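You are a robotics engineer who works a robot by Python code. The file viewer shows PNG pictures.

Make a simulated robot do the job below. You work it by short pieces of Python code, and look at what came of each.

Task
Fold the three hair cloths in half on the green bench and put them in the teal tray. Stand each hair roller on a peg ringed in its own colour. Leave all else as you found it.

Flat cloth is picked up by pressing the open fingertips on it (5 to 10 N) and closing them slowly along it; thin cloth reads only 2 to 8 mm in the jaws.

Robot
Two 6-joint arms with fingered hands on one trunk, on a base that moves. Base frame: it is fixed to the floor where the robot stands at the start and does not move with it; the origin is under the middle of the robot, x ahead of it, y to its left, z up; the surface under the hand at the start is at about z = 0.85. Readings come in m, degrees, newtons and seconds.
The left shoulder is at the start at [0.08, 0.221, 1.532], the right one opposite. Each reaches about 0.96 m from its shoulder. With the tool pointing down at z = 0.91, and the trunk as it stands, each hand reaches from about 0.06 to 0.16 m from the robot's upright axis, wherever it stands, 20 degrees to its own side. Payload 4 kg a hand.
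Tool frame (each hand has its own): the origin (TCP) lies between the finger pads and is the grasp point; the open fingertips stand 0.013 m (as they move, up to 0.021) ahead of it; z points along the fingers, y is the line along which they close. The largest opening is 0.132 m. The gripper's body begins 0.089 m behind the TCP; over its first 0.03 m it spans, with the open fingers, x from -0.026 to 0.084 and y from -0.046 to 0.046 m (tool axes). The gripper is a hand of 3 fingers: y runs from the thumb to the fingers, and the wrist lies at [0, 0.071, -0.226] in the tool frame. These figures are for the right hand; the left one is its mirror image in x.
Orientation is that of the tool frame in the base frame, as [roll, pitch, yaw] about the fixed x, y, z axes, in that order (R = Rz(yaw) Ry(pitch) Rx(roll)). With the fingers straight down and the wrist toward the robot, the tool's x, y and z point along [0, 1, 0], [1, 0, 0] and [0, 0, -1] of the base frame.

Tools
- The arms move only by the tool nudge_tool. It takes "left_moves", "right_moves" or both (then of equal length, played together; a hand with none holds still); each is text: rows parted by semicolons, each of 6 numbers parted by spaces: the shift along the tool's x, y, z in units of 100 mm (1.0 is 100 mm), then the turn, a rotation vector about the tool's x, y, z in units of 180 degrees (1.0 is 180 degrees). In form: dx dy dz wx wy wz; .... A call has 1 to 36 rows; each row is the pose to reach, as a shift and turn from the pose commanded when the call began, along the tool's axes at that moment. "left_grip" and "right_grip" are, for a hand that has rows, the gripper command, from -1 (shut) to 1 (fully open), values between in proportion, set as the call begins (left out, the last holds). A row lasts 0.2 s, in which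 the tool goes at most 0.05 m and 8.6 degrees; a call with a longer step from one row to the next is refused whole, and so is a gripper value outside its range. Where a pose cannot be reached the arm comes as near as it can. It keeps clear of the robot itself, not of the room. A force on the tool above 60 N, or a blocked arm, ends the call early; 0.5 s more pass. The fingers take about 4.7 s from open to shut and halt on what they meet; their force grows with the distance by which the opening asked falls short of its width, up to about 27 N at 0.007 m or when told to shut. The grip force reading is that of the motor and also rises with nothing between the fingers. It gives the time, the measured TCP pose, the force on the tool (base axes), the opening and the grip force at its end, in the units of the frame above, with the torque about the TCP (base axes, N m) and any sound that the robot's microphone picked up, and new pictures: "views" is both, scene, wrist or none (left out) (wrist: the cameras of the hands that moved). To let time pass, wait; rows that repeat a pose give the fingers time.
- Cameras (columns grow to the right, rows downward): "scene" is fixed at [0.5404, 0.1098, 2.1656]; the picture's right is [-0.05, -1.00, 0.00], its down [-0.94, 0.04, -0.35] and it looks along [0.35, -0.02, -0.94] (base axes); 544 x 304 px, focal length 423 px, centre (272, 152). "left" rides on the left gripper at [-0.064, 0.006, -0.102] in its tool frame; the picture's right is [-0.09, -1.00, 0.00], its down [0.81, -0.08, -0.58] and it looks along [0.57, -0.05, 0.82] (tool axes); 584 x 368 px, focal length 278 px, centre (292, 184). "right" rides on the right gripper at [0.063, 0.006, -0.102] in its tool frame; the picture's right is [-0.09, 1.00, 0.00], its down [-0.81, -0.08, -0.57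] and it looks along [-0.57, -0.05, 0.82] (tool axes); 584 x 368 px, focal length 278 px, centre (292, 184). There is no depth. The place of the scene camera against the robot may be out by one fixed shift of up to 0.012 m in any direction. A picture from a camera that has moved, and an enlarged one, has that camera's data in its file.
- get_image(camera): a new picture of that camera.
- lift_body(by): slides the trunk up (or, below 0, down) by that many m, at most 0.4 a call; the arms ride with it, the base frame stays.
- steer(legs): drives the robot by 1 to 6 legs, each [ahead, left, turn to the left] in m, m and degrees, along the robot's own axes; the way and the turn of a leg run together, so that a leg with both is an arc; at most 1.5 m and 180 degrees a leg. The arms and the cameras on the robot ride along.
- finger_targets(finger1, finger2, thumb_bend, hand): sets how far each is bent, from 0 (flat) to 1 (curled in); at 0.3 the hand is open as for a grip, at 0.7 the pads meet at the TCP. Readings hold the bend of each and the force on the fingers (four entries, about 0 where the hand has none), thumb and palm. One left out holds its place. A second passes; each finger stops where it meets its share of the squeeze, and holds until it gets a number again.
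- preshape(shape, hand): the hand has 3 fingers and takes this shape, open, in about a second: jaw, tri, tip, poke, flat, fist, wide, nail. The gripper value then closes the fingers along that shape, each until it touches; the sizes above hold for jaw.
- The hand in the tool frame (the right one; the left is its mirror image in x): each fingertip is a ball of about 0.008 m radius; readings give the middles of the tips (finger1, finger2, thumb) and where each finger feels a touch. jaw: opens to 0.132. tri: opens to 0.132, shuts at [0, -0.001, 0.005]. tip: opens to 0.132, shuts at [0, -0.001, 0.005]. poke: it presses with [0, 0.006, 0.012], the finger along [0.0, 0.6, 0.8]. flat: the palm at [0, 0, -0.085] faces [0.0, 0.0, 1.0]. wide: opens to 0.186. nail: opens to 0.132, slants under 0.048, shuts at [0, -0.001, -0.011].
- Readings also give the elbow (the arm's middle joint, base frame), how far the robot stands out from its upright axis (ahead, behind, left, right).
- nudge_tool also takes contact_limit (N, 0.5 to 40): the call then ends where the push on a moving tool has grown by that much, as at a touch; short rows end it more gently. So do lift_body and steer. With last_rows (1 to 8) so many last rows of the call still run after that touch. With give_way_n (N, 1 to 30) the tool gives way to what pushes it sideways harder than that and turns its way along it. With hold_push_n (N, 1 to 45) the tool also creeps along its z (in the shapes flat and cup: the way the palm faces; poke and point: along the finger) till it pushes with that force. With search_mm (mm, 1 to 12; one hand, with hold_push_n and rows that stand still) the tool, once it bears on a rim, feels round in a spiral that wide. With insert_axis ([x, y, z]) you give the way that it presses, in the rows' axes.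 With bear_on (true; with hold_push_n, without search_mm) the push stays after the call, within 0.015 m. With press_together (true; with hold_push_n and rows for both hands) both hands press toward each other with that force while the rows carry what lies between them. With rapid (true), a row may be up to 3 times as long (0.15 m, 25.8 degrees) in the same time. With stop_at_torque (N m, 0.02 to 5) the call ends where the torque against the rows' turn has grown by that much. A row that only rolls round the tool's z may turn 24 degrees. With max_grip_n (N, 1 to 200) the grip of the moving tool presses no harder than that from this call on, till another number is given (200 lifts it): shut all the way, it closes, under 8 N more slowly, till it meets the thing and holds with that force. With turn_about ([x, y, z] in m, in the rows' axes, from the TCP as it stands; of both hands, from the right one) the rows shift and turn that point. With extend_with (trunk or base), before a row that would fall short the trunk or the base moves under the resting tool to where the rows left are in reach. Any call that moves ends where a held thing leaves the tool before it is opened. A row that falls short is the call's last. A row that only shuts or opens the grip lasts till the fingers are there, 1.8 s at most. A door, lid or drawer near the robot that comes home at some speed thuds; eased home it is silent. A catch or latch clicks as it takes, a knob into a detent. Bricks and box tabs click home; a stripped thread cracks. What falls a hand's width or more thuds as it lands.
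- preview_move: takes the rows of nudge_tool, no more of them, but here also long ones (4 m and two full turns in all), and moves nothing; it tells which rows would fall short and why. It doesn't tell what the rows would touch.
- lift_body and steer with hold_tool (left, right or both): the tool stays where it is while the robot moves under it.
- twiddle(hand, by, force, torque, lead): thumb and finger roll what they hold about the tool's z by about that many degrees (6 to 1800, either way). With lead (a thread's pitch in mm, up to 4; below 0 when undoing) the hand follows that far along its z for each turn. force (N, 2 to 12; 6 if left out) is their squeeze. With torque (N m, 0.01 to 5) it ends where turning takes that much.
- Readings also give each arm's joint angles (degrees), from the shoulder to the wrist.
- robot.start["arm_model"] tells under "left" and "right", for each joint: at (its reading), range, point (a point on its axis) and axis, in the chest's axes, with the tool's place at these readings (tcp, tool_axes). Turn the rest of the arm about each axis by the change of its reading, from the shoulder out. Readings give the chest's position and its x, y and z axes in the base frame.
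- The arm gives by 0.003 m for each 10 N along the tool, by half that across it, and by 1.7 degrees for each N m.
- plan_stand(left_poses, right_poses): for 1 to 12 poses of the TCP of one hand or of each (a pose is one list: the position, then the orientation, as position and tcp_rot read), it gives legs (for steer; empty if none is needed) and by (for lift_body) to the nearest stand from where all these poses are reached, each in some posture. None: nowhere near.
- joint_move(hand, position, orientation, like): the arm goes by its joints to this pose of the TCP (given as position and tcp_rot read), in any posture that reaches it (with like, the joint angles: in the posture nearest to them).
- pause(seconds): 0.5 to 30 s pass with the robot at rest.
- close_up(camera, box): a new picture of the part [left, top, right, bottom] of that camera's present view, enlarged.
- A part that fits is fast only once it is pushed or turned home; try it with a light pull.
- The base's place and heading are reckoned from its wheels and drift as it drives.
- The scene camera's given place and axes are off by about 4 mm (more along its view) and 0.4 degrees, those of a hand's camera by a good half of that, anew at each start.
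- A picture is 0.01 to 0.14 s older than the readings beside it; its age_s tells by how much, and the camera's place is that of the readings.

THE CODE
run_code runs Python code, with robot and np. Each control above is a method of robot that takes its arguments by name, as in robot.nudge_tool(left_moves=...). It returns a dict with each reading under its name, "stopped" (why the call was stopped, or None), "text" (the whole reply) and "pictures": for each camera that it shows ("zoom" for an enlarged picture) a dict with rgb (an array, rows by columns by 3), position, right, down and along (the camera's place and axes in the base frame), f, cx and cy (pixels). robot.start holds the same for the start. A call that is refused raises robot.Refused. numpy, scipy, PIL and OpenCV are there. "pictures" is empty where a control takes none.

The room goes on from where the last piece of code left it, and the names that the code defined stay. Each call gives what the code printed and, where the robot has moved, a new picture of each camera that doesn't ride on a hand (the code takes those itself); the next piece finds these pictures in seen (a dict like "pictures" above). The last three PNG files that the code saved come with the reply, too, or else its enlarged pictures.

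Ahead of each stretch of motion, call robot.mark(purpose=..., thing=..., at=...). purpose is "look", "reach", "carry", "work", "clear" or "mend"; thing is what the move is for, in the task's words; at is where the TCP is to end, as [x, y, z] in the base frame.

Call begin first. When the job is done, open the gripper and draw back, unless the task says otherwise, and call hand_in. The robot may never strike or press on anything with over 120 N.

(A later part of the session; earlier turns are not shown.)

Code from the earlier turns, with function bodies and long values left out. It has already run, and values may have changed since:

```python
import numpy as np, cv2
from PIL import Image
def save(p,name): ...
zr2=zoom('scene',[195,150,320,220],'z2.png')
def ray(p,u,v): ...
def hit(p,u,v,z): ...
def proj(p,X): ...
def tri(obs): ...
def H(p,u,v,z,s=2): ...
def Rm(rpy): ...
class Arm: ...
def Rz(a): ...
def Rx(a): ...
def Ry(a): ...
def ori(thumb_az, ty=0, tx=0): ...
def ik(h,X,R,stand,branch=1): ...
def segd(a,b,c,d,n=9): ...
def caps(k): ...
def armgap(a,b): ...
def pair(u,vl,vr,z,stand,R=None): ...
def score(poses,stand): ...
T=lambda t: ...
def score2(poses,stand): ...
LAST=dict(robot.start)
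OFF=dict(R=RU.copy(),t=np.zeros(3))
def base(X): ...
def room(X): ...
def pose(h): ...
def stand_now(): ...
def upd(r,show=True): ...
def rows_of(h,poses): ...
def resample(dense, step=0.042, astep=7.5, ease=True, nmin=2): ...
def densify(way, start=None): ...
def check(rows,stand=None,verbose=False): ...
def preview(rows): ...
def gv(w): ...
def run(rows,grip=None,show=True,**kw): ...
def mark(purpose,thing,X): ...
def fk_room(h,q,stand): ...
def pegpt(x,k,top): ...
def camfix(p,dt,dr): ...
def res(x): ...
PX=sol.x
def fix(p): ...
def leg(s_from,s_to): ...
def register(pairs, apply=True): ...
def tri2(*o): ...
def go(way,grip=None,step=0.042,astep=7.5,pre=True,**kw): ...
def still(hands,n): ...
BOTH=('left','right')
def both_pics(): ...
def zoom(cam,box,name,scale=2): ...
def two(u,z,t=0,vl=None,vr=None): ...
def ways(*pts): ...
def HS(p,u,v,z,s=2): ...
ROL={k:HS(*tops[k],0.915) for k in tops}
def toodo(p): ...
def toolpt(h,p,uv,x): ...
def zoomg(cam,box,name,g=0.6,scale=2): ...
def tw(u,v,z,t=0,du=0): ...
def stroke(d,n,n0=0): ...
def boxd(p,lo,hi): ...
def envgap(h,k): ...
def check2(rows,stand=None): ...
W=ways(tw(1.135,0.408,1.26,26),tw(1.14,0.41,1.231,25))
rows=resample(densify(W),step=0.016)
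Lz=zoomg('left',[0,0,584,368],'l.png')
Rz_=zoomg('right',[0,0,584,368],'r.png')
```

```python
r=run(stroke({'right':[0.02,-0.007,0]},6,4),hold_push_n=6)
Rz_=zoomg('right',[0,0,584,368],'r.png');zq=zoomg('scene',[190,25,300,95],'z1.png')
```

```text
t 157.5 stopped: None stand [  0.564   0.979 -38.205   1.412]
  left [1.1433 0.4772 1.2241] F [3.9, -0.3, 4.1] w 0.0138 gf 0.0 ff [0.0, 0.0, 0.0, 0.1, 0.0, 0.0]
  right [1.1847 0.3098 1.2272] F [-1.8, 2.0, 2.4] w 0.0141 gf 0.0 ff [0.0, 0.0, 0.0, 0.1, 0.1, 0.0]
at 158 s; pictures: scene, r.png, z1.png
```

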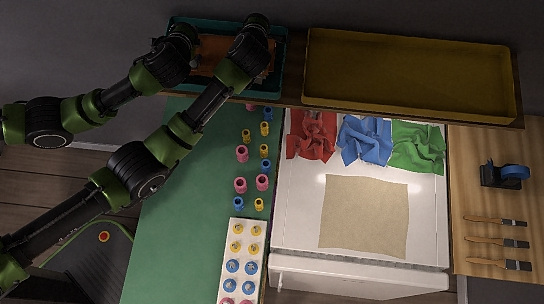

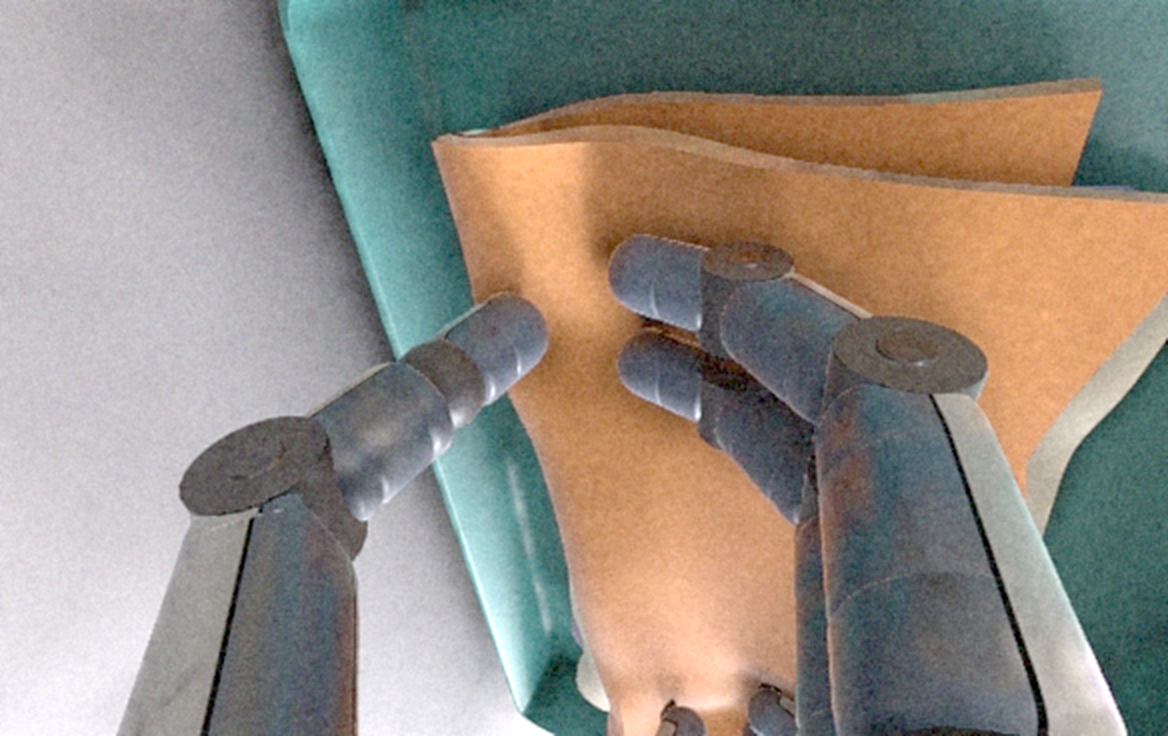

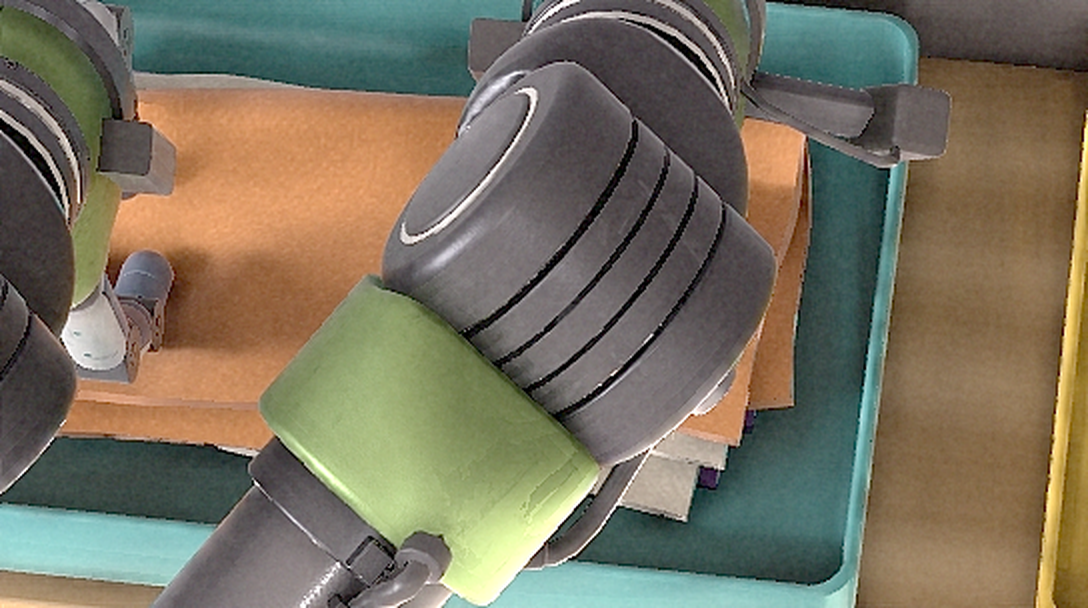

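```python
Lz=zoom('left',[0,0,584,368],'l.png')
for w,pts in {0.047:dict(fdip=((326,254),-0.021),fk=((170,352),-0.023),tdip=((775,372),-0.004),tk=((953,472),-0.011),ftip=((432,260),-0.012),ttip=((720,335),0)),
              0.035:dict(fdip=((357,256),-0.021),fk=((200,348),-0.023),tdip=((752,372),-0.004),tk=((931,464),-0.011),ftip=((464,263),-0.012),ttip=((692,333),0))}.items():
    print(w,{k:toolpt('left',Lz,uv,x).round(4) for k,(uv,x) in pts.items()})
def dia(p,u0,u1,v,z): return np.linalg.norm(HS(p,u0,v,z)-HS(p,u1,v,z))
print('pink',dia(zr2,339,447,284,.914),dia(zr2,359,426,284,.914),'blue',dia(zr2,328,420,447,.914),dia(zr2,345,402,447,.914),'yellow',dia(zr2,518,594,453,.914),dia(zr2,533,578,453,.914))
zp3=zoom('scene',[215,212,285,252],'z1.png'); zp4=zoom('scene',[205,250,295,304],'z2.png')
```

```text
0.047 {'fdip': array([-0.021 ,  0.0457, -0.015 ]), 'fk': array([-0.023 ,  0.0507, -0.0486]), 'tdip': array([-0.004 , -0.0367, -0.0146]), 'tk': array([-0.011 , -0.051 , -0.0468]), 'ftip': array([-0.012 ,  0.0331,  0.0053]), 'ttip': array([ 0.    , -0.0307,  0.0046])}
0.035 {'fdip': array([-0.021 ,  0.0407, -0.0147]), 'fk': array([-0.023 ,  0.048 , -0.0474]), 'tdip': array([-0.004 , -0.032 , -0.0152]), 'tk': array([-0.011 , -0.0485, -0.0455]), 'ftip': array([-0.012 ,  0.0265,  0.0052]), 'ttip': array([ 0.    , -0.0242,  0.0045])}
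pink 0.038287949156833125 0.023752729043732698 blue 0.03209653444378376 0.01988591269653318 yellow 0.026491036948121317 0.015685495299368732
at 158 s; pictures: l.png, z1.png, z2.png
```

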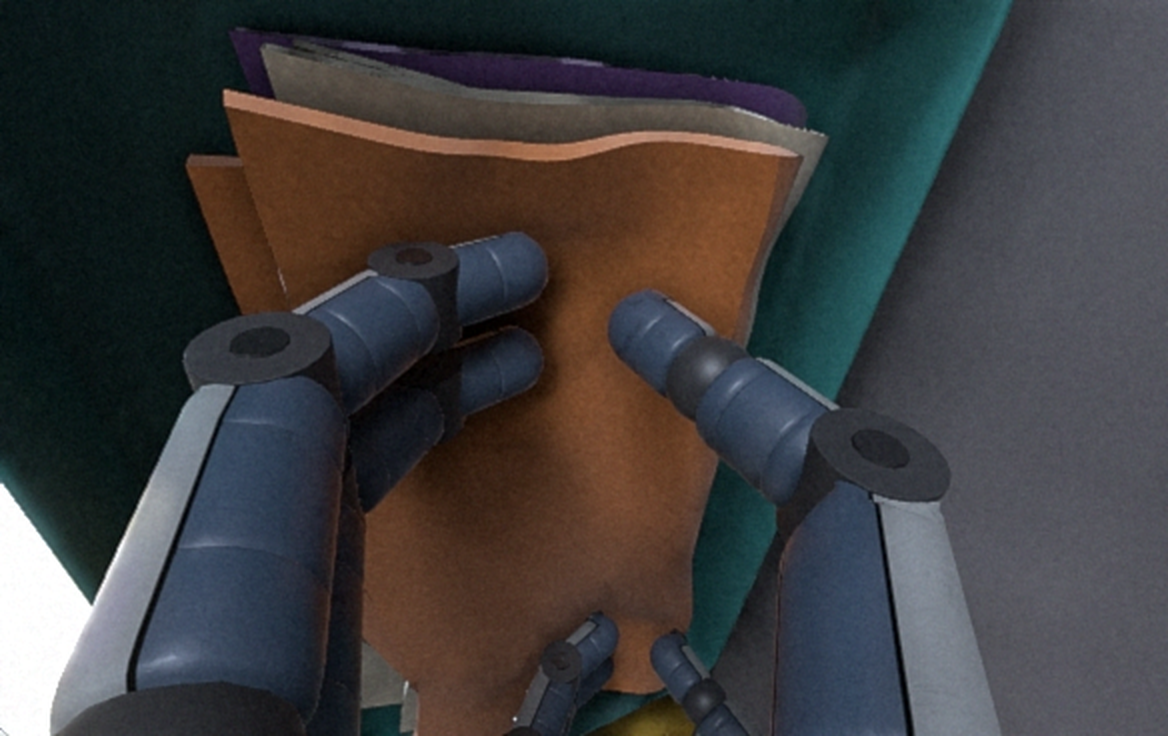

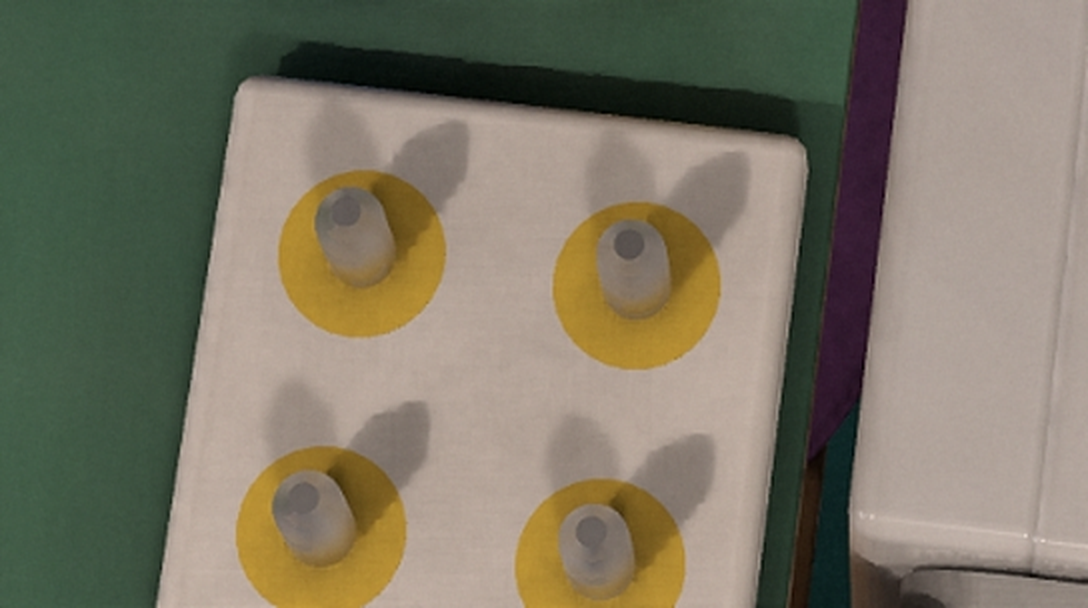

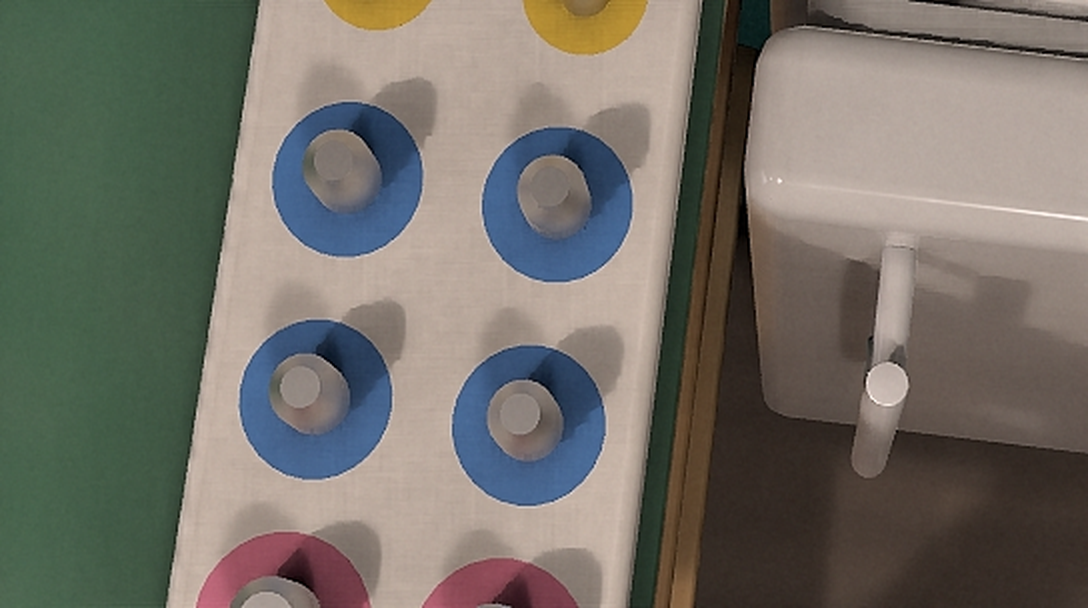

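```python
ROL['P0']=np.array([1.181,0.352,0.915]); ROL['B0']=np.array([1.194,0.289,0.915])
RAD={'Y':0.0132,'B':0.016,'P':0.0191}; BORE={'Y':0.0078,'B':0.0099,'P':0.0119}
ZB=0.85; HR=0.0645; ZBOARD=0.872; ZPEG=0.914
PEG={c+str(k):pegpt(PX,c+str(k),1) for c in 'ab' for k in range(6)}
PCOL=lambda p:'YYBBPP'[int(p[1])]
def hand_spheres(w):
    yt=w/2+0.0085; S=[]
    def chain(pts):
        for (a,ra),(b,rb) in zip(pts[:-1],pts[1:]):
            for t in np.linspace(0,1,6): S.append([*(np.array(a)*(1-t)+np.array(b)*t),ra*(1-t)+rb*t])
    for x in (-0.012,0.012): chain([((x,yt,0.005),0.0082),((x,yt+0.013,-0.015),0.0095),((x,yt+0.02,-0.048),0.012),((x,0.032,-0.09),0.014)])
    chain([((0,-yt,0.0045),0.0082),((0,-yt-0.008,-0.015),0.0095),((0,-yt-0.021,-0.046),0.012),((0,-0.032,-0.09),0.014)])
    S.append([0.07,0.006,-0.105,0.022]); S.append([0,0,-0.125,0.05])
    return np.array(S)
def cyl_d(P,c,R,ztop):
    dr=np.linalg.norm(P[:,:2]-np.asarray(c)[:2],axis=1)-R; dz=P[:,2]-ztop
    return np.where(dz>0,np.hypot(np.maximum(dr,0),dz),dr)
def hand_gap(X,R,w,c,rad,ztop):
    S=hand_spheres(w); P=S[:,:3]@R.T+X; return (cyl_d(P,c,rad,ztop)-S[:,3]).min()
def grasp_pose(c,ztop,col,az,t):
    R=ori(az,0,t); depth=0.012+(RAD[col]+0.008)*np.sin(np.radians(t))*0.9
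    mid=np.array([c[0],c[1],ztop-depth]); return mid-R@[0,0.0015,0.005],R
SR=(0.70,0.975,-38.2,1.40)
def pick_gap(k,az,t,left,stand=SR):
    X,R=grasp_pose(ROL[k],ZB+HR,k[0],az,t); w=2*RAD[k[0]]+0.012
    g=min([hand_gap(X,R,w,ROL[j],RAD[j[0]],ZB+HR) for j in left if j!=k]+[9])
    kk=ik('right',X,R,stand)
    if kk is None: return g,-9,-9,9
    S=hand_spheres(w); P=S[:,:3]@R.T+X
    return g,min(envgap('right',kk),(1.257-P[:,0]-S[:,3]).min()),kk['m'],kk['D']
def place_gap(p,az,t,filled,stand=SR):
    col=PCOL(p); X,R=grasp_pose(PEG[p],ZBOARD+HR,col,az,t); w=2*RAD[col]+0.008
    g=min(hand_gap(X,R,w,PEG[q],RAD[PCOL(q)] if q in filled else BORE[PCOL(q)],ZBOARD+HR if q in filled else ZPEG) for q in PEG if q!=p)
    kk=ik('right',X,R,stand)
    return g,(kk['m'] if kk else -9)
order=['Y4','Y3','Y2','Y1','B3','B2','B1','B0','P3','P2','P1','P0']; pegs=['b0','a0','b1','a1','b2','a2','b3','a3','b4','a4','b5','a5']
left=list(order); filled=[]
AZ=(-70,-60,-50,-40,-30,-20,-10,0,15)
print('az',AZ)
for k,p in zip(order,pegs):
    t=0 if ROL[k][0]<1.03 else 18
    G=np.array([pick_gap(k,a,t,left) for a in AZ]); Q=np.array([place_gap(p,a,t,filled) for a in AZ])
    print(k,'t',t,'gap',(G[:,0]*1000).clip(-99,99).round().astype(int),'env',(G[:,1]*1000).clip(-99,99).round().astype(int),'m',G[:,2].round().astype(int),'D',G[4,3].round(2))
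    print('    ',p,(Q[:,0]*1000).round().astype(int),Q[:,1].round().astype(int))
    left.remove(k); filled.append(p)
```

```text
az (-70, -60, -50, -40, -30, -20, -10, 0, 15)
Y4 t 0 gap [ 1  1  4  9 15 11  8  8 10] env [99 99 99 99 99 99 99 99 99] m [-4 -1 10 21 31 31 26 20 12] D 0.53
     b0 [16 16 17 17 16 15 17 19 16] [-3  8 18 28 27 22 17 12  3]
Y3 t 0 gap [ 5  3  4  7  1 -4 -7 -7 -3] env [-3  6 15 23 29 34 37 38 35] m [15  3 -7  4 16 27 37 35 28] D 0.6
     a0 [ 5 10 15 17 16 15 17 19 16] [-5  6 16 26 26 21 15 10  1]
Y2 t 18 gap [ 16  11   3  -6 -12 -16 -13 -13 -15] env [17 26 37 50 60 68 74 75 71] m [33 19  4 -3 14 28 40 47 35] D 0.55
     b1 [ 3  5 10  8  4  2  3  6  2] [10 24 35 38 32 24 17  9 -1]
Y1 t 18 gap [25 21 16 11  7  4  3  3  6] env [13 14 19 27 35 42 47 48 45] m [33 18  1  1 18 32 45 50 40] D 0.6
     a1 [10 14 13  8  4  2  3  6  2] [ 9 24 26 29 31 23 15  7 -4]
B3 t 0 gap [31 25 19 12  6  0 -4 -6 -3] env [99 99 99 99 99 99 99 99 99] m [-1 -4  7 18 28 29 24 19 10] D 0.48
     b2 [12 12 13 14  9  3  0 -2  1] [11 21 29 25 20 14  9  3 -5]
B2 t 0 gap [ 10   4  -2  -8 -12 -12  -9 -10 -12] env [44 54 64 72 79 84 86 87 86] m [ 9 -3 -2 10 21 31 36 31 23] D 0.59
     a2 [ 1  6 12 14  9  3  0 -2  1] [11 21 27 23 17 12  6  0 -8]
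B1 t 18 gap [15 19 14  9  3 -1 -5 -6 -4] env [14 14 14 14 14 16 17 18 16] m [40 25  8 -4 15 31 45 52 38] D 0.64
     b3 [-1  2  7  5  0 -2 -1  1 -2] [ 28  36  36  29  22  14   7   0 -10]
B0 t 18 gap [-18 -18 -11  -2   8  15  21  26  34] env [ -2   7  12  14  14  14  13   9 -99] m [45 34 15 -6 12 31 46 37 -9] D 0.67
     a3 [ 6  9 11  5  0 -2 -1  1 -2] [ 25  27  30  26  18  10   3  -4 -14]
P3 t 0 gap [ 0  3  8 14 21 28 35 34 35] env [99 99 99 99 99 99 99 99 99] m [ 6 -5  0 11 22 32 28 23 15] D 0.5
     b4 [ 8  8 10 10  5 -1 -5 -7 -3] [ 25  28  24  18  13   7   2  -4 -12]
P2 t 0 gap [69 76 82 88 82 75 67 60 50] env [96 99 99 99 99 99 99 99 99] m [ 4 -8  3 14 25 35 31 26 18] D 0.56
     a4 [-4  2  8 10  5 -1 -5 -7 -3] [ 26  25  20  15   9   4  -2  -8 -16]
P1 t 0 gap [99 99 99 99 99 99 99 99 99] env [11 21 30 38 45 50 53 54 52] m [17  6 -5  0 12 22 32 32 24] D 0.54
     b5 [ 8  8 10  8  2 -4 -8 -9 -6] [ 31  26  21  16  10   5  -1  -6 -14]
P0 t 18 gap [99 99 99 99 99 99 99 99 99] env [15 15 15 15 15 15 15 15 15] m [47 34 18  0  3 21 36 49 49] D 0.63
     a5 [ 0  5 10 10  5  0 -3 -4 -1] [ 20  19  17  16   9   1  -6 -12 -21]
at 158 s; pictures: none, as the robot has not moved
```

```python
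import itertools, functools
KS=list(ROL); PS=list(PEG)
AZP=np.arange(-60,61,5); AZQ=np.arange(-80,1,5)
TIL={k:(0 if ROL[k][0]<1.03 else 17) for k in KS}
def prep(stand):
    PG={};OKP={}
    for k in KS:
        G=np.full((len(AZP),12),9.);ok=np.zeros(len(AZP),bool)
        for i,a in enumerate(AZP):
            X,R=grasp_pose(ROL[k],ZB+HR,k[0],a,TIL[k]); w=2*RAD[k[0]]+0.012
            kk=ik('right',X,R,stand)
            if kk is None: continue
            S=hand_spheres(w); P=S[:,:3]@R.T+X
            ok[i]=kk['m']>6 and kk['q'][5]>0 and kk['D']<0.705 and envgap('right',kk)>0.009 and (1.257-P[:,0]-S[:,3]).min()>0.009
            for j,k2 in enumerate(KS):
                if k2!=k: G[i,j]=(cyl_d(P,ROL[k2],RAD[k2[0]],ZB+HR)-S[:,3]).min()
        PG[k]=G;OKP[k]=ok
    QG={}
    for p in PS:
      for t in (0,17):
        col=PCOL(p); Gf=np.full((len(AZQ),12),9.);Ge=Gf.copy();ok=np.zeros(len(AZQ),bool)
        for i,a in enumerate(AZQ):
            X,R=grasp_pose(PEG[p],ZBOARD+HR,col,a,t); kk=ik('right',X,R,stand); k2=ik('right',X+[0,0,0.08],R,stand)
            if kk is None or k2 is None: continue
            ok[i]=min(kk['m'],k2['m'])>4 and kk['q'][5]>0
            S=hand_spheres(2*RAD[col]+0.008); P=S[:,:3]@R.T+X
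            for j,q in enumerate(PS):
                if q!=p: Gf[i,j]=(cyl_d(P,PEG[q],RAD[PCOL(q)],ZBOARD+HR)-S[:,3]).min(); Ge[i,j]=(cyl_d(P,PEG[q],BORE[PCOL(q)],ZPEG)-S[:,3]).min()
        QG[p,t]=(Gf,Ge,ok)
    return PG,OKP,QG
def plan(stand,beam=400):
    PG,OKP,QG=prep(stand)
    @functools.lru_cache(None)
    def bp(k,left):
        g=PG[k][:,[KS.index(j) for j in left]].min(1).clip(max=0.015)-np.abs(AZP+35)*2e-5; g[~OKP[k]]=-1; i=g.argmax(); return g[i],AZP[i]
    @functools.lru_cache(None)
    def bq(p,t,filled):
        Gf,Ge,ok=QG[p,t]; f=np.array([q in filled for q in PS]); g=np.where(f,Gf,Ge).min(1).clip(max=0.015)-np.abs(AZQ+42)*2e-5; g[~ok]=-1; i=g.argmax(); return g[i],AZQ[i]
    B={(frozenset(KS),frozenset()):(0,[])}
    for step in range(12):
        N={}
        for (left,filled),(c,seq) in B.items():
            for k in left:
                g1,a1=bp(k,left)
                if g1<0.0: continue
                for p in PS:
                    if p in filled or PCOL(p)!=k[0]: continue
                    g2,a2=bq(p,TIL[k],filled)
                    if g2<0.0: continue
                    c2=c+np.exp(-g1/0.003)+np.exp(-g2/0.003); key=(left-{k},filled|{p})
                    if key not in N or c2<N[key][0]: N[key]=(c2,seq+[(k,int(a1),round(g1*1000,1),p,int(a2),round(g2*1000,1))])
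        B=dict(sorted(N.items(),key=lambda kv:kv[1][0])[:beam])
        if not B: return None
    return list(B.values())[0]
for s in [(0.70,0.975,-38.2,1.40),(0.76,0.975,-38.2,1.44),(0.76,0.975,-55,1.42)]:
    r_=plan(s,3000); print(s,r_ and r_[0]); 
    if r_: print('\n'.join(map(str,r_[1])))
```

```text
(0.7, 0.975, -38.2, 1.4) 0.668165381281146
('Y4', -30, np.float64(14.9), 'b1', -45, np.float64(14.9))
('P2', 35, np.float64(9.1), 'b4', -45, np.float64(12.0))
('B2', -35, np.float64(15.0), 'b2', -45, np.float64(14.8))
('P1', 35, np.float64(13.6), 'b5', -45, np.float64(11.6))
('Y3', -35, np.float64(15.0), 'b0', -60, np.float64(14.3))
('Y2', -30, np.float64(14.9), 'a0', -50, np.float64(14.8))
('B3', -45, np.float64(14.8), 'b3', -80, np.float64(12.3))
('Y1', 30, np.float64(10.2), 'a1', -55, np.float64(14.7))
('B1', -30, np.float64(3.2), 'a2', -50, np.float64(12.5))
('B0', -20, np.float64(14.7), 'a3', -55, np.float64(11.0))
('P3', -35, np.float64(15.0), 'a4', -45, np.float64(11.5))
('P0', -25, np.float64(14.8), 'a5', -45, np.float64(12.4))
(0.76, 0.975, -38.2, 1.44) 0.4142695855954347
('B3', -45, np.float64(14.8), 'b2', -45, np.float64(14.8))
('P3', -35, np.float64(15.0), 'b4', -45, np.float64(12.0))
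('P2', -50, np.float64(12.5), 'b5', -45, np.float64(11.6))
('Y4', -35, np.float64(15.0), 'b0', -40, np.float64(15.0))
('B2', -35, np.float64(15.0), 'b3', -80, np.float64(12.3))
('Y3', -25, np.float64(14.8), 'b1', -70, np.float64(14.4))
('Y1', 35, np.float64(12.3), 'a1', -55, np.float64(14.7))
('B1', -35, np.float64(5.8), 'a2', -50, np.float64(12.5))
('B0', -20, np.float64(14.7), 'a3', -55, np.float64(11.0))
('P1', -40, np.float64(14.8), 'a4', -45, np.float64(11.5))
('Y2', -35, np.float64(15.0), 'a0', -60, np.float64(13.0))
('P0', -30, np.float64(14.9), 'a5', -45, np.float64(12.4))
(0.76, 0.975, -55, 1.42) None
at 158 s; pictures: none, as the robot has not moved
```

```python
SR=(0.76,0.975,-38.2,1.412)
PG,OKP,QG=prep(SR)
def plan2(prec,beam=3000):
    @functools.lru_cache(None)
    def bp(k,left):
        g=PG[k][:,[KS.index(j) for j in left]].min(1).clip(max=0.012)-np.abs(AZP+38)*4e-5; g[~OKP[k]]=-1; i=g.argmax(); return g[i],AZP[i]
    @functools.lru_cache(None)
    def bq(p,t,filled):
        Gf,Ge,ok=QG[p,t]; f=np.array([q in filled for q in PS]); g=np.where(f,Gf,Ge).min(1).clip(max=0.012)-np.abs(AZQ+42)*4e-5; g[~ok]=-1; i=g.argmax(); return g[i],AZQ[i]
    B={(frozenset(KS),frozenset()):(0,[])}
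    for step in range(12):
        N={}
        for (left,filled),(c,seq) in B.items():
            for k in left:
                if any(j in left for j in prec.get(k,())): continue
                g1,a1=bp(k,left)
                if g1<0.0: continue
                for p in PS:
                    if p in filled or PCOL(p)!=k[0]: continue
                    g2,a2=bq(p,TIL[k],filled)
                    if g2<0.0: continue
                    c2=c+np.exp(-g1/0.003)+np.exp(-g2/0.003); key=(left-{k},filled|{p})
                    if key not in N or c2<N[key][0]: N[key]=(c2,seq+[(k,int(a1),float(round(g1*1000,1)),p,int(a2),float(round(g2*1000,1)))])
        B=dict(sorted(N.items(),key=lambda kv:kv[1][0])[:beam])
    return list(B.values())[0]
openr=['B3','P3','Y4','P2','B2','P1','Y3']
prec={k:['B3'] for k in KS if k!='B3'}; prec.update({'Y2':openr,'Y1':['Y2'],'P0':['Y1'],'B1':['Y1'],'B0':['B1']})
c,SEQ=plan2(prec); print(c); print('\n'.join(map(str,SEQ)))
s=stand_now()
for q in ([-40,0,112,-40,-90,-120],[-35,-5,120,-40,-85,-125],[-45,5,110,-50,-95,-120]):
    X,R=fk_room('left',q,SR); k=ik('left',X,R,SR); print(q,'X',X,'W',k['W'],'E',k['E'],'z',R[:,2],'env',envgap('left',k))
```

```text
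0.6558763235178008
('B3', -40, 11.9, 'b3', -45, 11.9)
('Y4', -40, 11.9, 'b1', -40, 11.9)
('P1', -40, 11.9, 'b4', -45, 11.9)
('P3', -40, 11.9, 'b5', -45, 11.6)
('P2', -50, 11.5, 'a4', -45, 11.4)
('B2', -40, 11.9, 'b2', -60, 11.0)
('Y3', -40, 11.9, 'b0', -55, 11.3)
('Y2', -35, 11.9, 'a0', -45, 11.9)
('Y1', -40, 10.9, 'a1', -50, 11.7)
('P0', -30, 11.7, 'a5', -45, 11.9)
('B1', -35, 5.7, 'a2', -50, 11.7)
('B0', -35, 11.9, 'a3', -60, 8.4)
[-40, 0, 112, -40, -90, -120] X [1.1245 0.7127 0.9129] W [1.0381 0.7358 1.1311] E [0.9699 1.0599 1.0376] z [ 0.079  -0.0435 -0.9959] env 0.09319046292378301
[-35, -5, 120, -40, -85, -125] X [1.1582 0.7446 0.9358] W [1.0581 0.7803 1.1465] E [0.9636 1.092  1.0356] z [ 0.1432 -0.0938 -0.9852] env 0.06651927998275901
[-45, 5, 110, -50, -95, -120] X [1.1246 0.6912 0.9477] W [1.0095 0.7036 1.153 ] E [0.9706 1.0271 1.0423] z [ 0.2103 -0.0069 -0.9776] env 0.07071800427472774
at 158 s; pictures: none, as the robot has not moved
```

```python
DRV=np.array([SR[0]-s[0],SR[1]-s[1],0])
Pl,Pr=pose('left')[0],pose('right')[0]
hov=np.array([ROL['B3'][0],ROL['B3'][1],0.995])
W={'left':[(Pl+[-0.004,0,0.025],T(25)),([1.11,0.50,1.29],T(28)),([1.0,0.56,1.30],T(32)),([0.92,0.66,1.20],T(27)),([0.90,0.72,1.06],T(18)),([0.90,0.745,0.96],T(12))],
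   'right':[(Pr+[-0.006,0,0.025],T(25)),([1.14,0.312,1.29],T(28)),([1.0,0.32,1.30],ori(-3,0,30)),([0.85,0.33,1.20],ori(-14,0,22)),([0.71,0.34,1.07],ori(-30,0,8)),(hov-DRV,ori(-40))]}
rows=resample(densify(W),step=0.042); check(rows);check2(rows); t=preview(rows)['text']
if t.startswith('every'):
    mark('clear','folded hair cloths',hov-DRV)
    r=run(rows,grip={'right':0.044})
    R3=zoom('right',[0,0,584,368],'r.png'); zq=zoomg('scene',[150,10,300,100],'z1.png')
```

```text
rows 19 limit margin 2.7 gap 0.010 reach 0.691 max dq 12
shelf/wall gap {'left': (0.112, 0), 'right': (0.076, 0)}
every row is in reach
left fingertips at the last pose, as now bent (base frame): [[0.987, 0.581, 0.95], [0.982, 0.558, 0.95], [1.014, 0.564, 0.957]]
right fingertips at the last pose, as now bent (base frame): [[0.644, 0.229, 0.989], [0.662, 0.245, 0.988], [0.673, 0.212, 0.99]]
t 162.3 stopped: None stand [  0.564   0.979 -38.205   1.412]
  left [0.8984 0.7426 0.958 ] F [2.1, -2.1, 0.7] w 0.0135 gf 0.1 ff [0.0, 0.1, 0.1, 0.0, 0.1, 0.0]
  right [0.6323 0.3442 0.9934] F [0.2, 0.3, 0.5] w 0.0438 gf 0.0 ff [0.0, 0.0, 0.0, 0.1, 0.0, 0.1]
at 162 s; pictures: scene, r.png, z1.png
```

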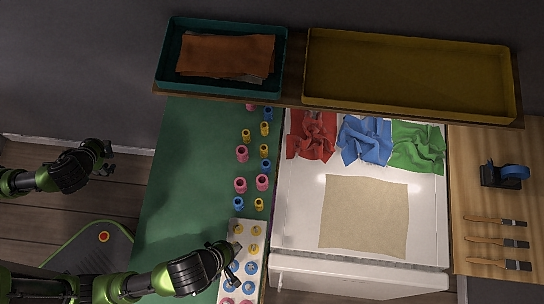

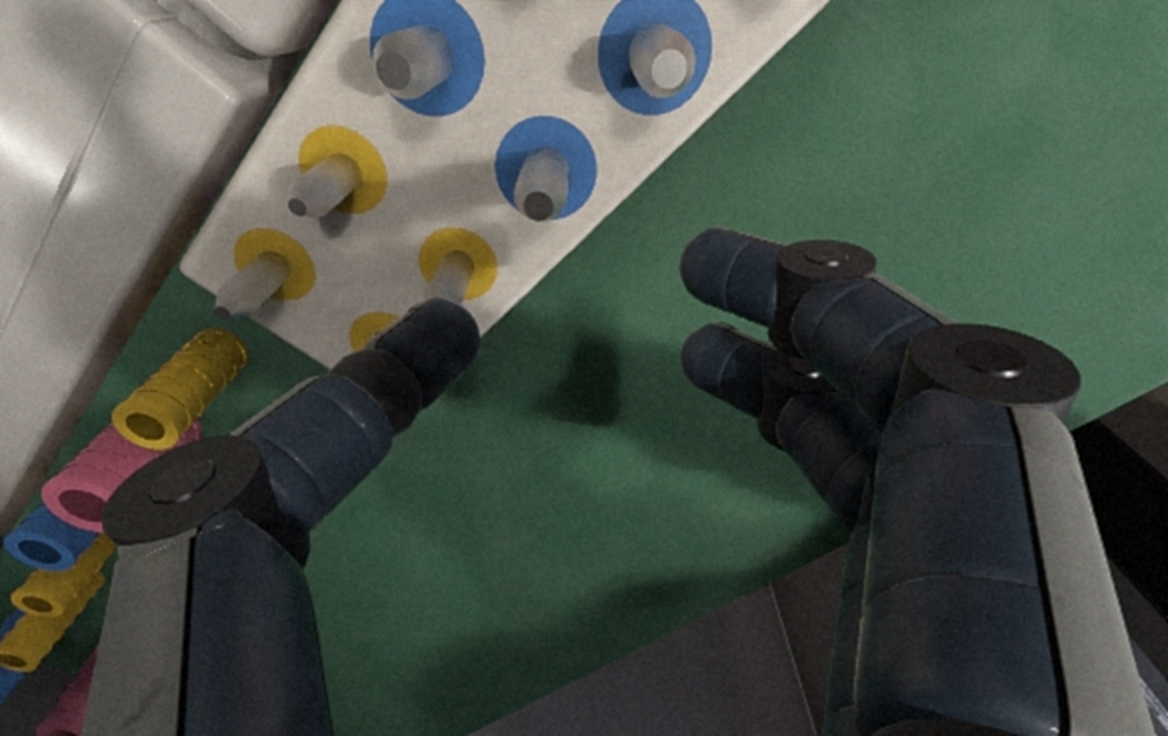

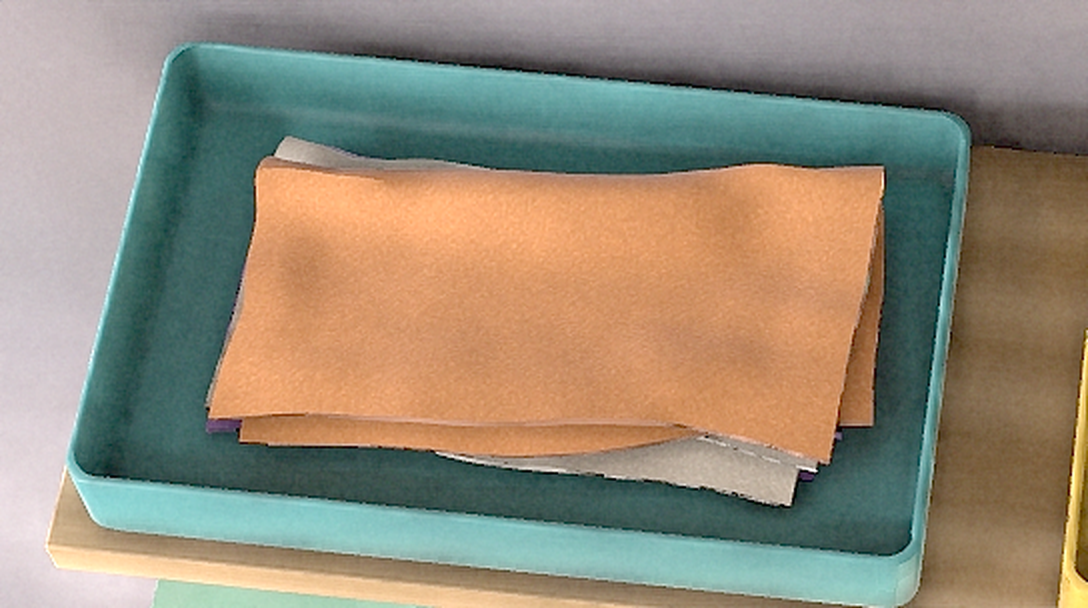

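```python
from scipy.ndimage import map_coordinates, gaussian_filter
from scipy.optimize import minimize
from PIL import ImageDraw
RING={'Y':0.0169,'B':0.020,'P':0.023}
def projN(p,X):
    d=np.asarray(X)-p['position']; a=d@p['along']
    return np.stack([p['cx']+p['f']*(d@p['right'])/a,p['cy']+p['f']*(d@p['down'])/a],-1)
def baseN(X): return np.asarray(X)@OFF['R'].T+OFF['t']
def crop_for(cam,full,Xs,margin=12):
    uv=projN(full,baseN(Xs)); H_,W_=full['rgb'].shape[:2]
    lo=uv.min(0)-margin; hi=uv.max(0)+margin; c=(lo+hi)/2; hw=max((hi-lo)[0]/2,(hi-lo)[1]/2*W_/H_,W_/10); hh=hw*H_/W_
    hw=min(hw,W_/2);hh=min(hh,H_/2)
    c=np.clip(c,[hw,hh],[W_-hw,H_-hh])
    return robot.close_up(camera=cam,box=[int(c[0]-hw),int(c[1]-hh),int(c[0]+hw),int(c[1]+hh)])['pictures']['zoom']
def chroma(rgb,col):
    a=np.asarray(rgb).astype(float)+6; s=a.sum(2); r,g,b=a[...,0]/s,a[...,1]/s,a[...,2]/s
    return {'Y':(r+g)/2-b,'B':b-r,'P':r-g}[col]
TT=np.linspace(0,2*np.pi,90,endpoint=False); CIR=np.stack([np.cos(TT),np.sin(TT),0*TT],1)
def samp(img,uv): return map_coordinates(img,[uv[...,1]-0.5,uv[...,0]-0.5],order=1,mode='constant',cval=np.nan)
def fit_circles(p,X0,specs,search=0.006):
    # specs: (image, radius, sign, cap): image is higher inside (sign +1) or outside (-1)
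    def sc(d,e=0.0006):
        s=0
        for img,r,sg,cap in specs:
            X=X0+[d[0],d[1],0]
            v=sg*(samp(img,projN(p,baseN(X+CIR*(r-e))))-samp(img,projN(p,baseN(X+CIR*(r+e)))))
            s+=np.nan_to_num(np.tanh(v/cap)).mean()
        return s/len(specs)
    g=np.arange(-search,search+1e-9,0.001); best=max(((sc((a,b),0.001),a,b) for a in g for b in g))
    r=minimize(lambda d:-sc(d*1e-3),np.array(best[1:])*1e3,method='Nelder-Mead',options=dict(xatol=0.01,fatol=1e-5,initial_simplex=np.array(best[1:])*1e3+np.array([[0,0],[.6,0],[0,.6]])))
    return X0+[r.x[0]*1e-3,r.x[1]*1e-3,0],-r.fun
def in_view(full,X,m=8):
    d=base(X)-full['position']
    if d@full['along']<0.03: return False
    u,v=proj(full,base(X)); return m<u<584-m and m<v<368-m
def occluded(full,X,h='right'):
    P=np.array(LAST[h+'_position']);R=Rm(LAST[h+'_tcp_rot']); S=hand_spheres(LAST[h+'_width'])[:-2]; C=S[:,:3]@R.T+P
    o=full['position']; d=base(X)-o; L=np.linalg.norm(d); d=d/L; t=np.clip((C-o)@d,0,L)
    return (np.linalg.norm(C-o-t[:,None]*d,axis=1)-S[:,3]).min()<0.002
OBS=[]; EPOCH=[0]; DBG=[]
def record(name,p,X,kind):
    OBS.append(dict(name=name,kind=kind,p={k:v for k,v in p.items() if k!='rgb'},uv=proj(p,base(X)),P=np.array(LAST['right_position']),R=Rm(LAST['right_tcp_rot']),ep=EPOCH[0]))
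def draw(p,circs,name=None):
    im=Image.fromarray(np.asarray(p['rgb']).astype('uint8')); dr=ImageDraw.Draw(im)
    for X,r in circs:
        for u,v in projN(p,baseN(X+CIR[::3]*r)): dr.ellipse([u-1.2,v-1.2,u+1.2,v+1.2],fill=(0,255,0))
    DBG.append(im)
def sheet(name='dbg.png',cols=3):
    if not DBG: return
    n=len(DBG); cols=min(cols,n); S=Image.new('RGB',(390*cols,246*((n+cols-1)//cols)))
    for i,im in enumerate(DBG): S.paste(im.resize((390,246)),(390*(i%cols),246*(i//cols)))
    S.save(name); DBG.clear()
FILLED=set()
def see_rings(names=None,search=0.005,maxd=0.36):
    full=robot.get_image(camera='right')['pictures']['right']; out={}
    for k in names or PEG:
        X0=np.array([*PEG[k][:2],ZBOARD]); col=PCOL(k)
        if k in FILLED or not in_view(full,X0) or occluded(full,X0) or np.linalg.norm(base(X0)-full['position'])>maxd: continue
        p=crop_for('right',full,X0+CIR*RING[col]); img=gaussian_filter(chroma(p['rgb'],col),1.2)
        X,s=fit_circles(p,X0,[(img,RING[col],1,0.12)],search); draw(p,[(X,RING[col])])
        print('ring',k,((X-X0)*1000)[:2].round(1),round(s,2))
        if s>0.45: record(k,p,X,'ring'); out[k]=X
    return out
def see_rollers(names,search=0.005,maxd=0.30):
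    full=robot.get_image(camera='right')['pictures']['right']; out={}
    for k in names:
        X0=np.array([*ROL[k][:2],ZB+HR]); col=k[0]
        if not in_view(full,X0) or occluded(full,X0) or np.linalg.norm(base(X0)-full['position'])>maxd: continue
        p=crop_for('right',full,X0+CIR*RAD[col]); lum=gaussian_filter(np.log(np.asarray(p['rgb']).astype(float).sum(2)+20),1.2)
        X,s=fit_circles(p,X0,[(lum,RAD[col],1,0.25),(lum,BORE[col],-1,0.25)],search); draw(p,[(X,RAD[col]),(X,BORE[col])])
        print('roller',k,((X-X0)*1000)[:2].round(1),round(s,2))
        if s>0.5: record(k,p,X,'top'); out[k]=X
    return out
see_rings(); see_rollers(KS,maxd=0.4); sheet()
```

```text
ring a1 [-1.2 -0.9] 0.81
ring a2 [-1.4 -0.7] 0.88
ring a3 [-1.7 -0.5] 0.77
ring b0 [-1.1 -1.5] 0.81
ring b1 [-1.4 -1.1] 0.81
ring b2 [-1.4 -0.9] 0.69
roller P2 [-1.7 -0.8] 0.61
roller Y4 [-2.6 -1. ] 0.82
at 162 s; pictures: dbg.png
```

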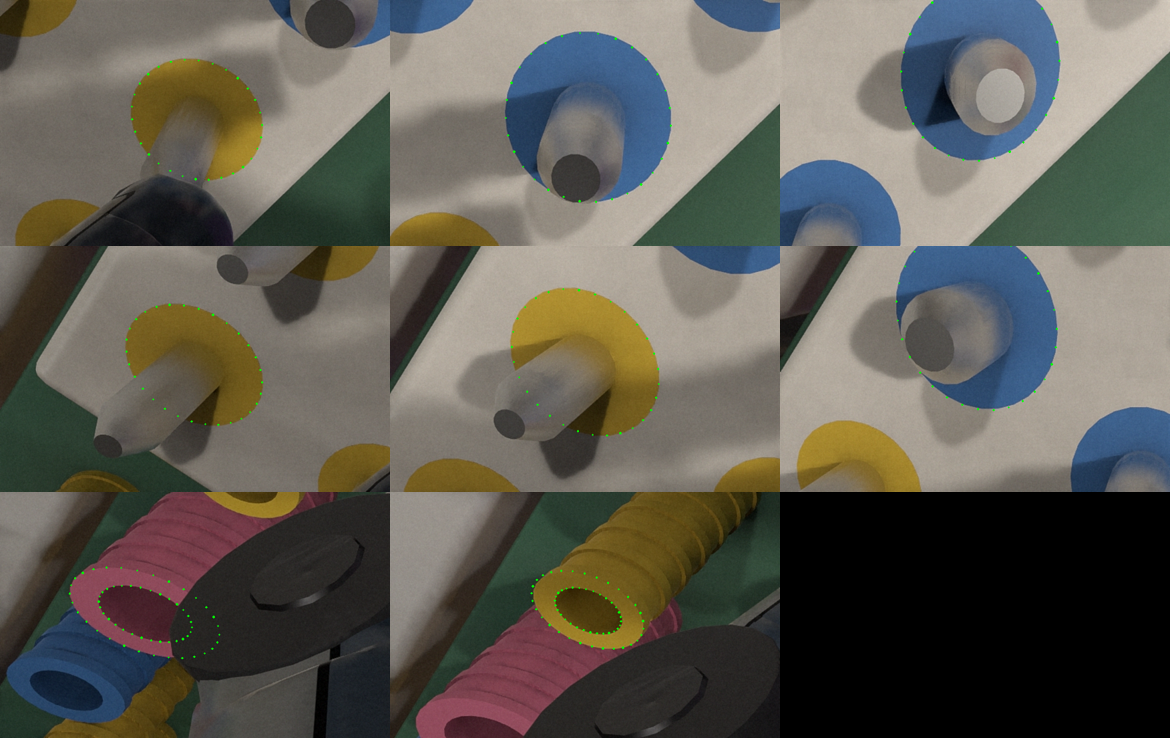

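```python
mark('reach','blue hair roller',hov)
r=upd(robot.steer(legs=[leg(stand_now(),SR)])); EPOCH[0]=1
R3=zoom('right',[0,0,584,368],'r.png')
o1=see_rings(search=0.012); o2=see_rollers(KS,search=0.012); sheet()
```

```text
t 164.7 stopped: None stand [  0.759   0.976 -37.905   1.412]
  left [1.0917 0.7406 0.9587] F [2.6, -2.1, -0.5] w 0.0135 gf 0.0 ff [0.0, 0.1, 0.0, 0.1, 0.0, 0.0]
  right [0.8257 0.3417 0.9937] F [1.0, 0.2, 0.9] w 0.0438 gf 0.0 ff [0.0, 0.1, 0.1, 0.0, 0.1, 0.1]
roller Y3 [ 0.  -0.5] 0.75
roller B2 [-0.8 -0.5] 0.82
roller P2 [-1.1 -0.5] 0.92
roller B3 [-1.7 -0.1] 0.93
roller Y4 [-1.8 -0.2] 0.93
at 165 s; pictures: scene, r.png, dbg.png
```

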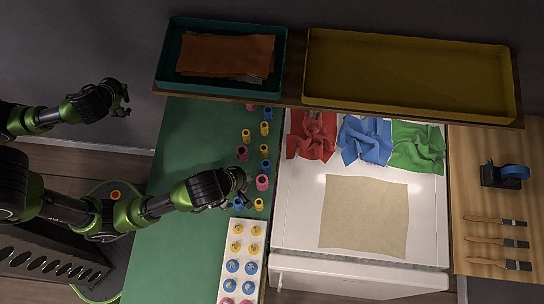

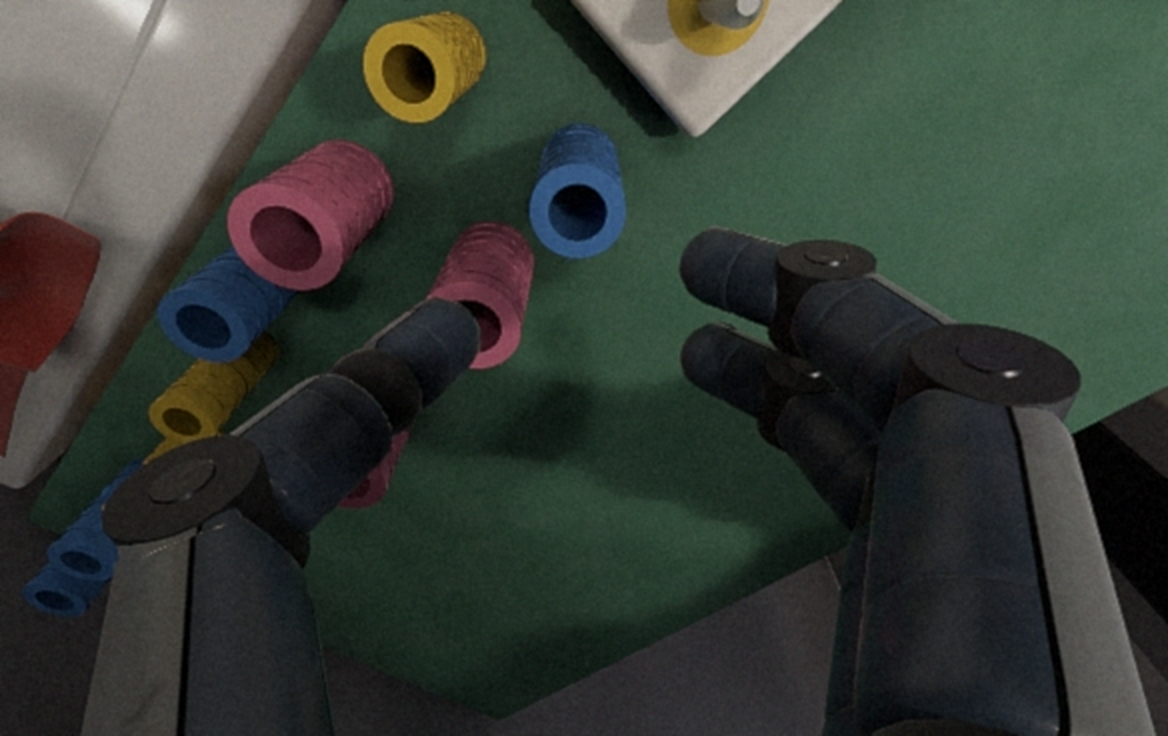

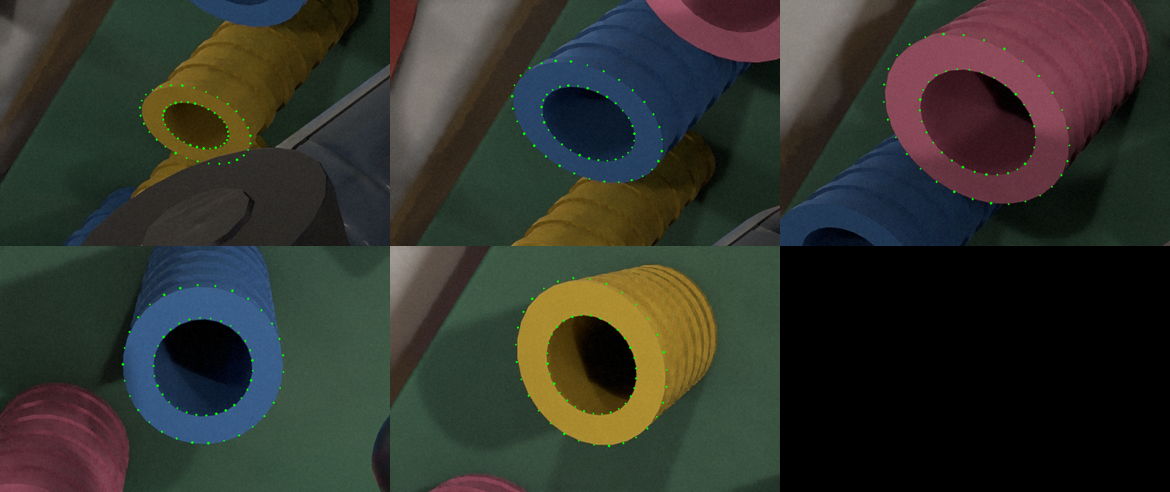

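```python
RAD.update(Y=0.013,B=0.016,P=0.019)
for k,X in o2.items(): ROL[k]=X
NAME={'Y':'yellow hair roller','B':'blue hair roller','P':'pink hair roller'}
def descend_and_grip(k,az,t=0):
    X,R=grasp_pose(ROL[k],ZB+HR,k[0],az,t)
    mark('reach',NAME[k[0]],X)
    r=go({'right':[(X-R[:,2]*0.03,R),(X,R)]},step=0.025,show=False,pre=False)
    r=run({'right':[pose('right')]*2},grip={'right':0},max_grip_n=6,show=False)
    print('grip',r['stopped'],pose('right')[0],'w',r['right_width'],'gf',r['right_grip_force'],r['right_finger forces'],r['right_fingertips'],'F',r['right_force'])
    return r
r=descend_and_grip('B3',-40); print(r['text'])
R3=zoom('right',[0,0,584,368],'r.png')
```

```text
grip None [0.8289 0.3405 0.9074] w 0.0 gf 3.7 [0.1, 0.1, 0.0, 0.0, 0.0, 0.0] [[0.0114, 0.0063, 0.005], [-0.012, 0.0051, 0.0046], [-0.0006, -0.0058, 0.0041]] F [0.3, -0.5, 0.3]
time_s: 168.8
left_position: [1.1879, 0.5291, 0.9585]
left_tcp_rot: [-168.1, 0.0, -100.5]
left_force: [2.1, -1.9, -0.4]
left_mean force: [1.87, -2.29, -0.3]
left_moment: [0.26, 0.29, 0.05]
left_width: 0.0135
left_grip_force: 0.1
left_shape: jaw
left_bend: [0.66, 0.65, 0.66]
left_finger forces: [0.0, 0.1, 0.1, 0.0, 0.0, 0.0]
left_fingertips: [[-0.0122, 0.0151, 0.0044], [0.0122, 0.016, 0.0058], [-0.0004, -0.0156, 0.0039]]
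left_joint angles: [-48.7, 0.1, 0.0, 118.1, -54.3, -104.6, -114.5]
left_elbow: [1.115, 0.869, 1.037]
right_position: [0.8546, 0.1849, 0.9074]
right_tcp_rot: [179.9, 0.0, -140.7]
right_force: [0.3, -0.5, 0.3]
right_mean force: [0.36, -0.27, 0.1]
right_moment: [0.09, 0.07, 0.03]
right_width: 0.0
right_grip_force: 3.7
right_shape: jaw
right_bend: [0.71, 0.71, 0.7]
right_finger forces: [0.1, 0.1, 0.0, 0.0, 0.0, 0.0]
right_fingertips: [[0.0114, 0.0063, 0.005], [-0.012, 0.0051, 0.0046], [-0.0006, -0.0058, 0.0041]]
right_joint angles: [38.0, 1.0, 0.0, 111.6, 22.5, -79.2, 146.5]
right_elbow: [0.791, 0.571, 1.038]
right joints allow a turn about the tool's z of: [20.0, -60.0]
trunk travel left (down, up): [-0.665, 0.175]
robot x, y, heading: [0.9037, 0.8221, -48.6]
stands out: [0.5, 0.29, 0.32, 0.54]
chest position: [0.9014, 0.8191, 1.4119]
chest axes: [[0.6603, -0.751, -0.0015], [0.751, 0.6603, 0.0009], [0.0003, -0.0018, 1.0]]
at 169 s; pictures: scene, r.png
```

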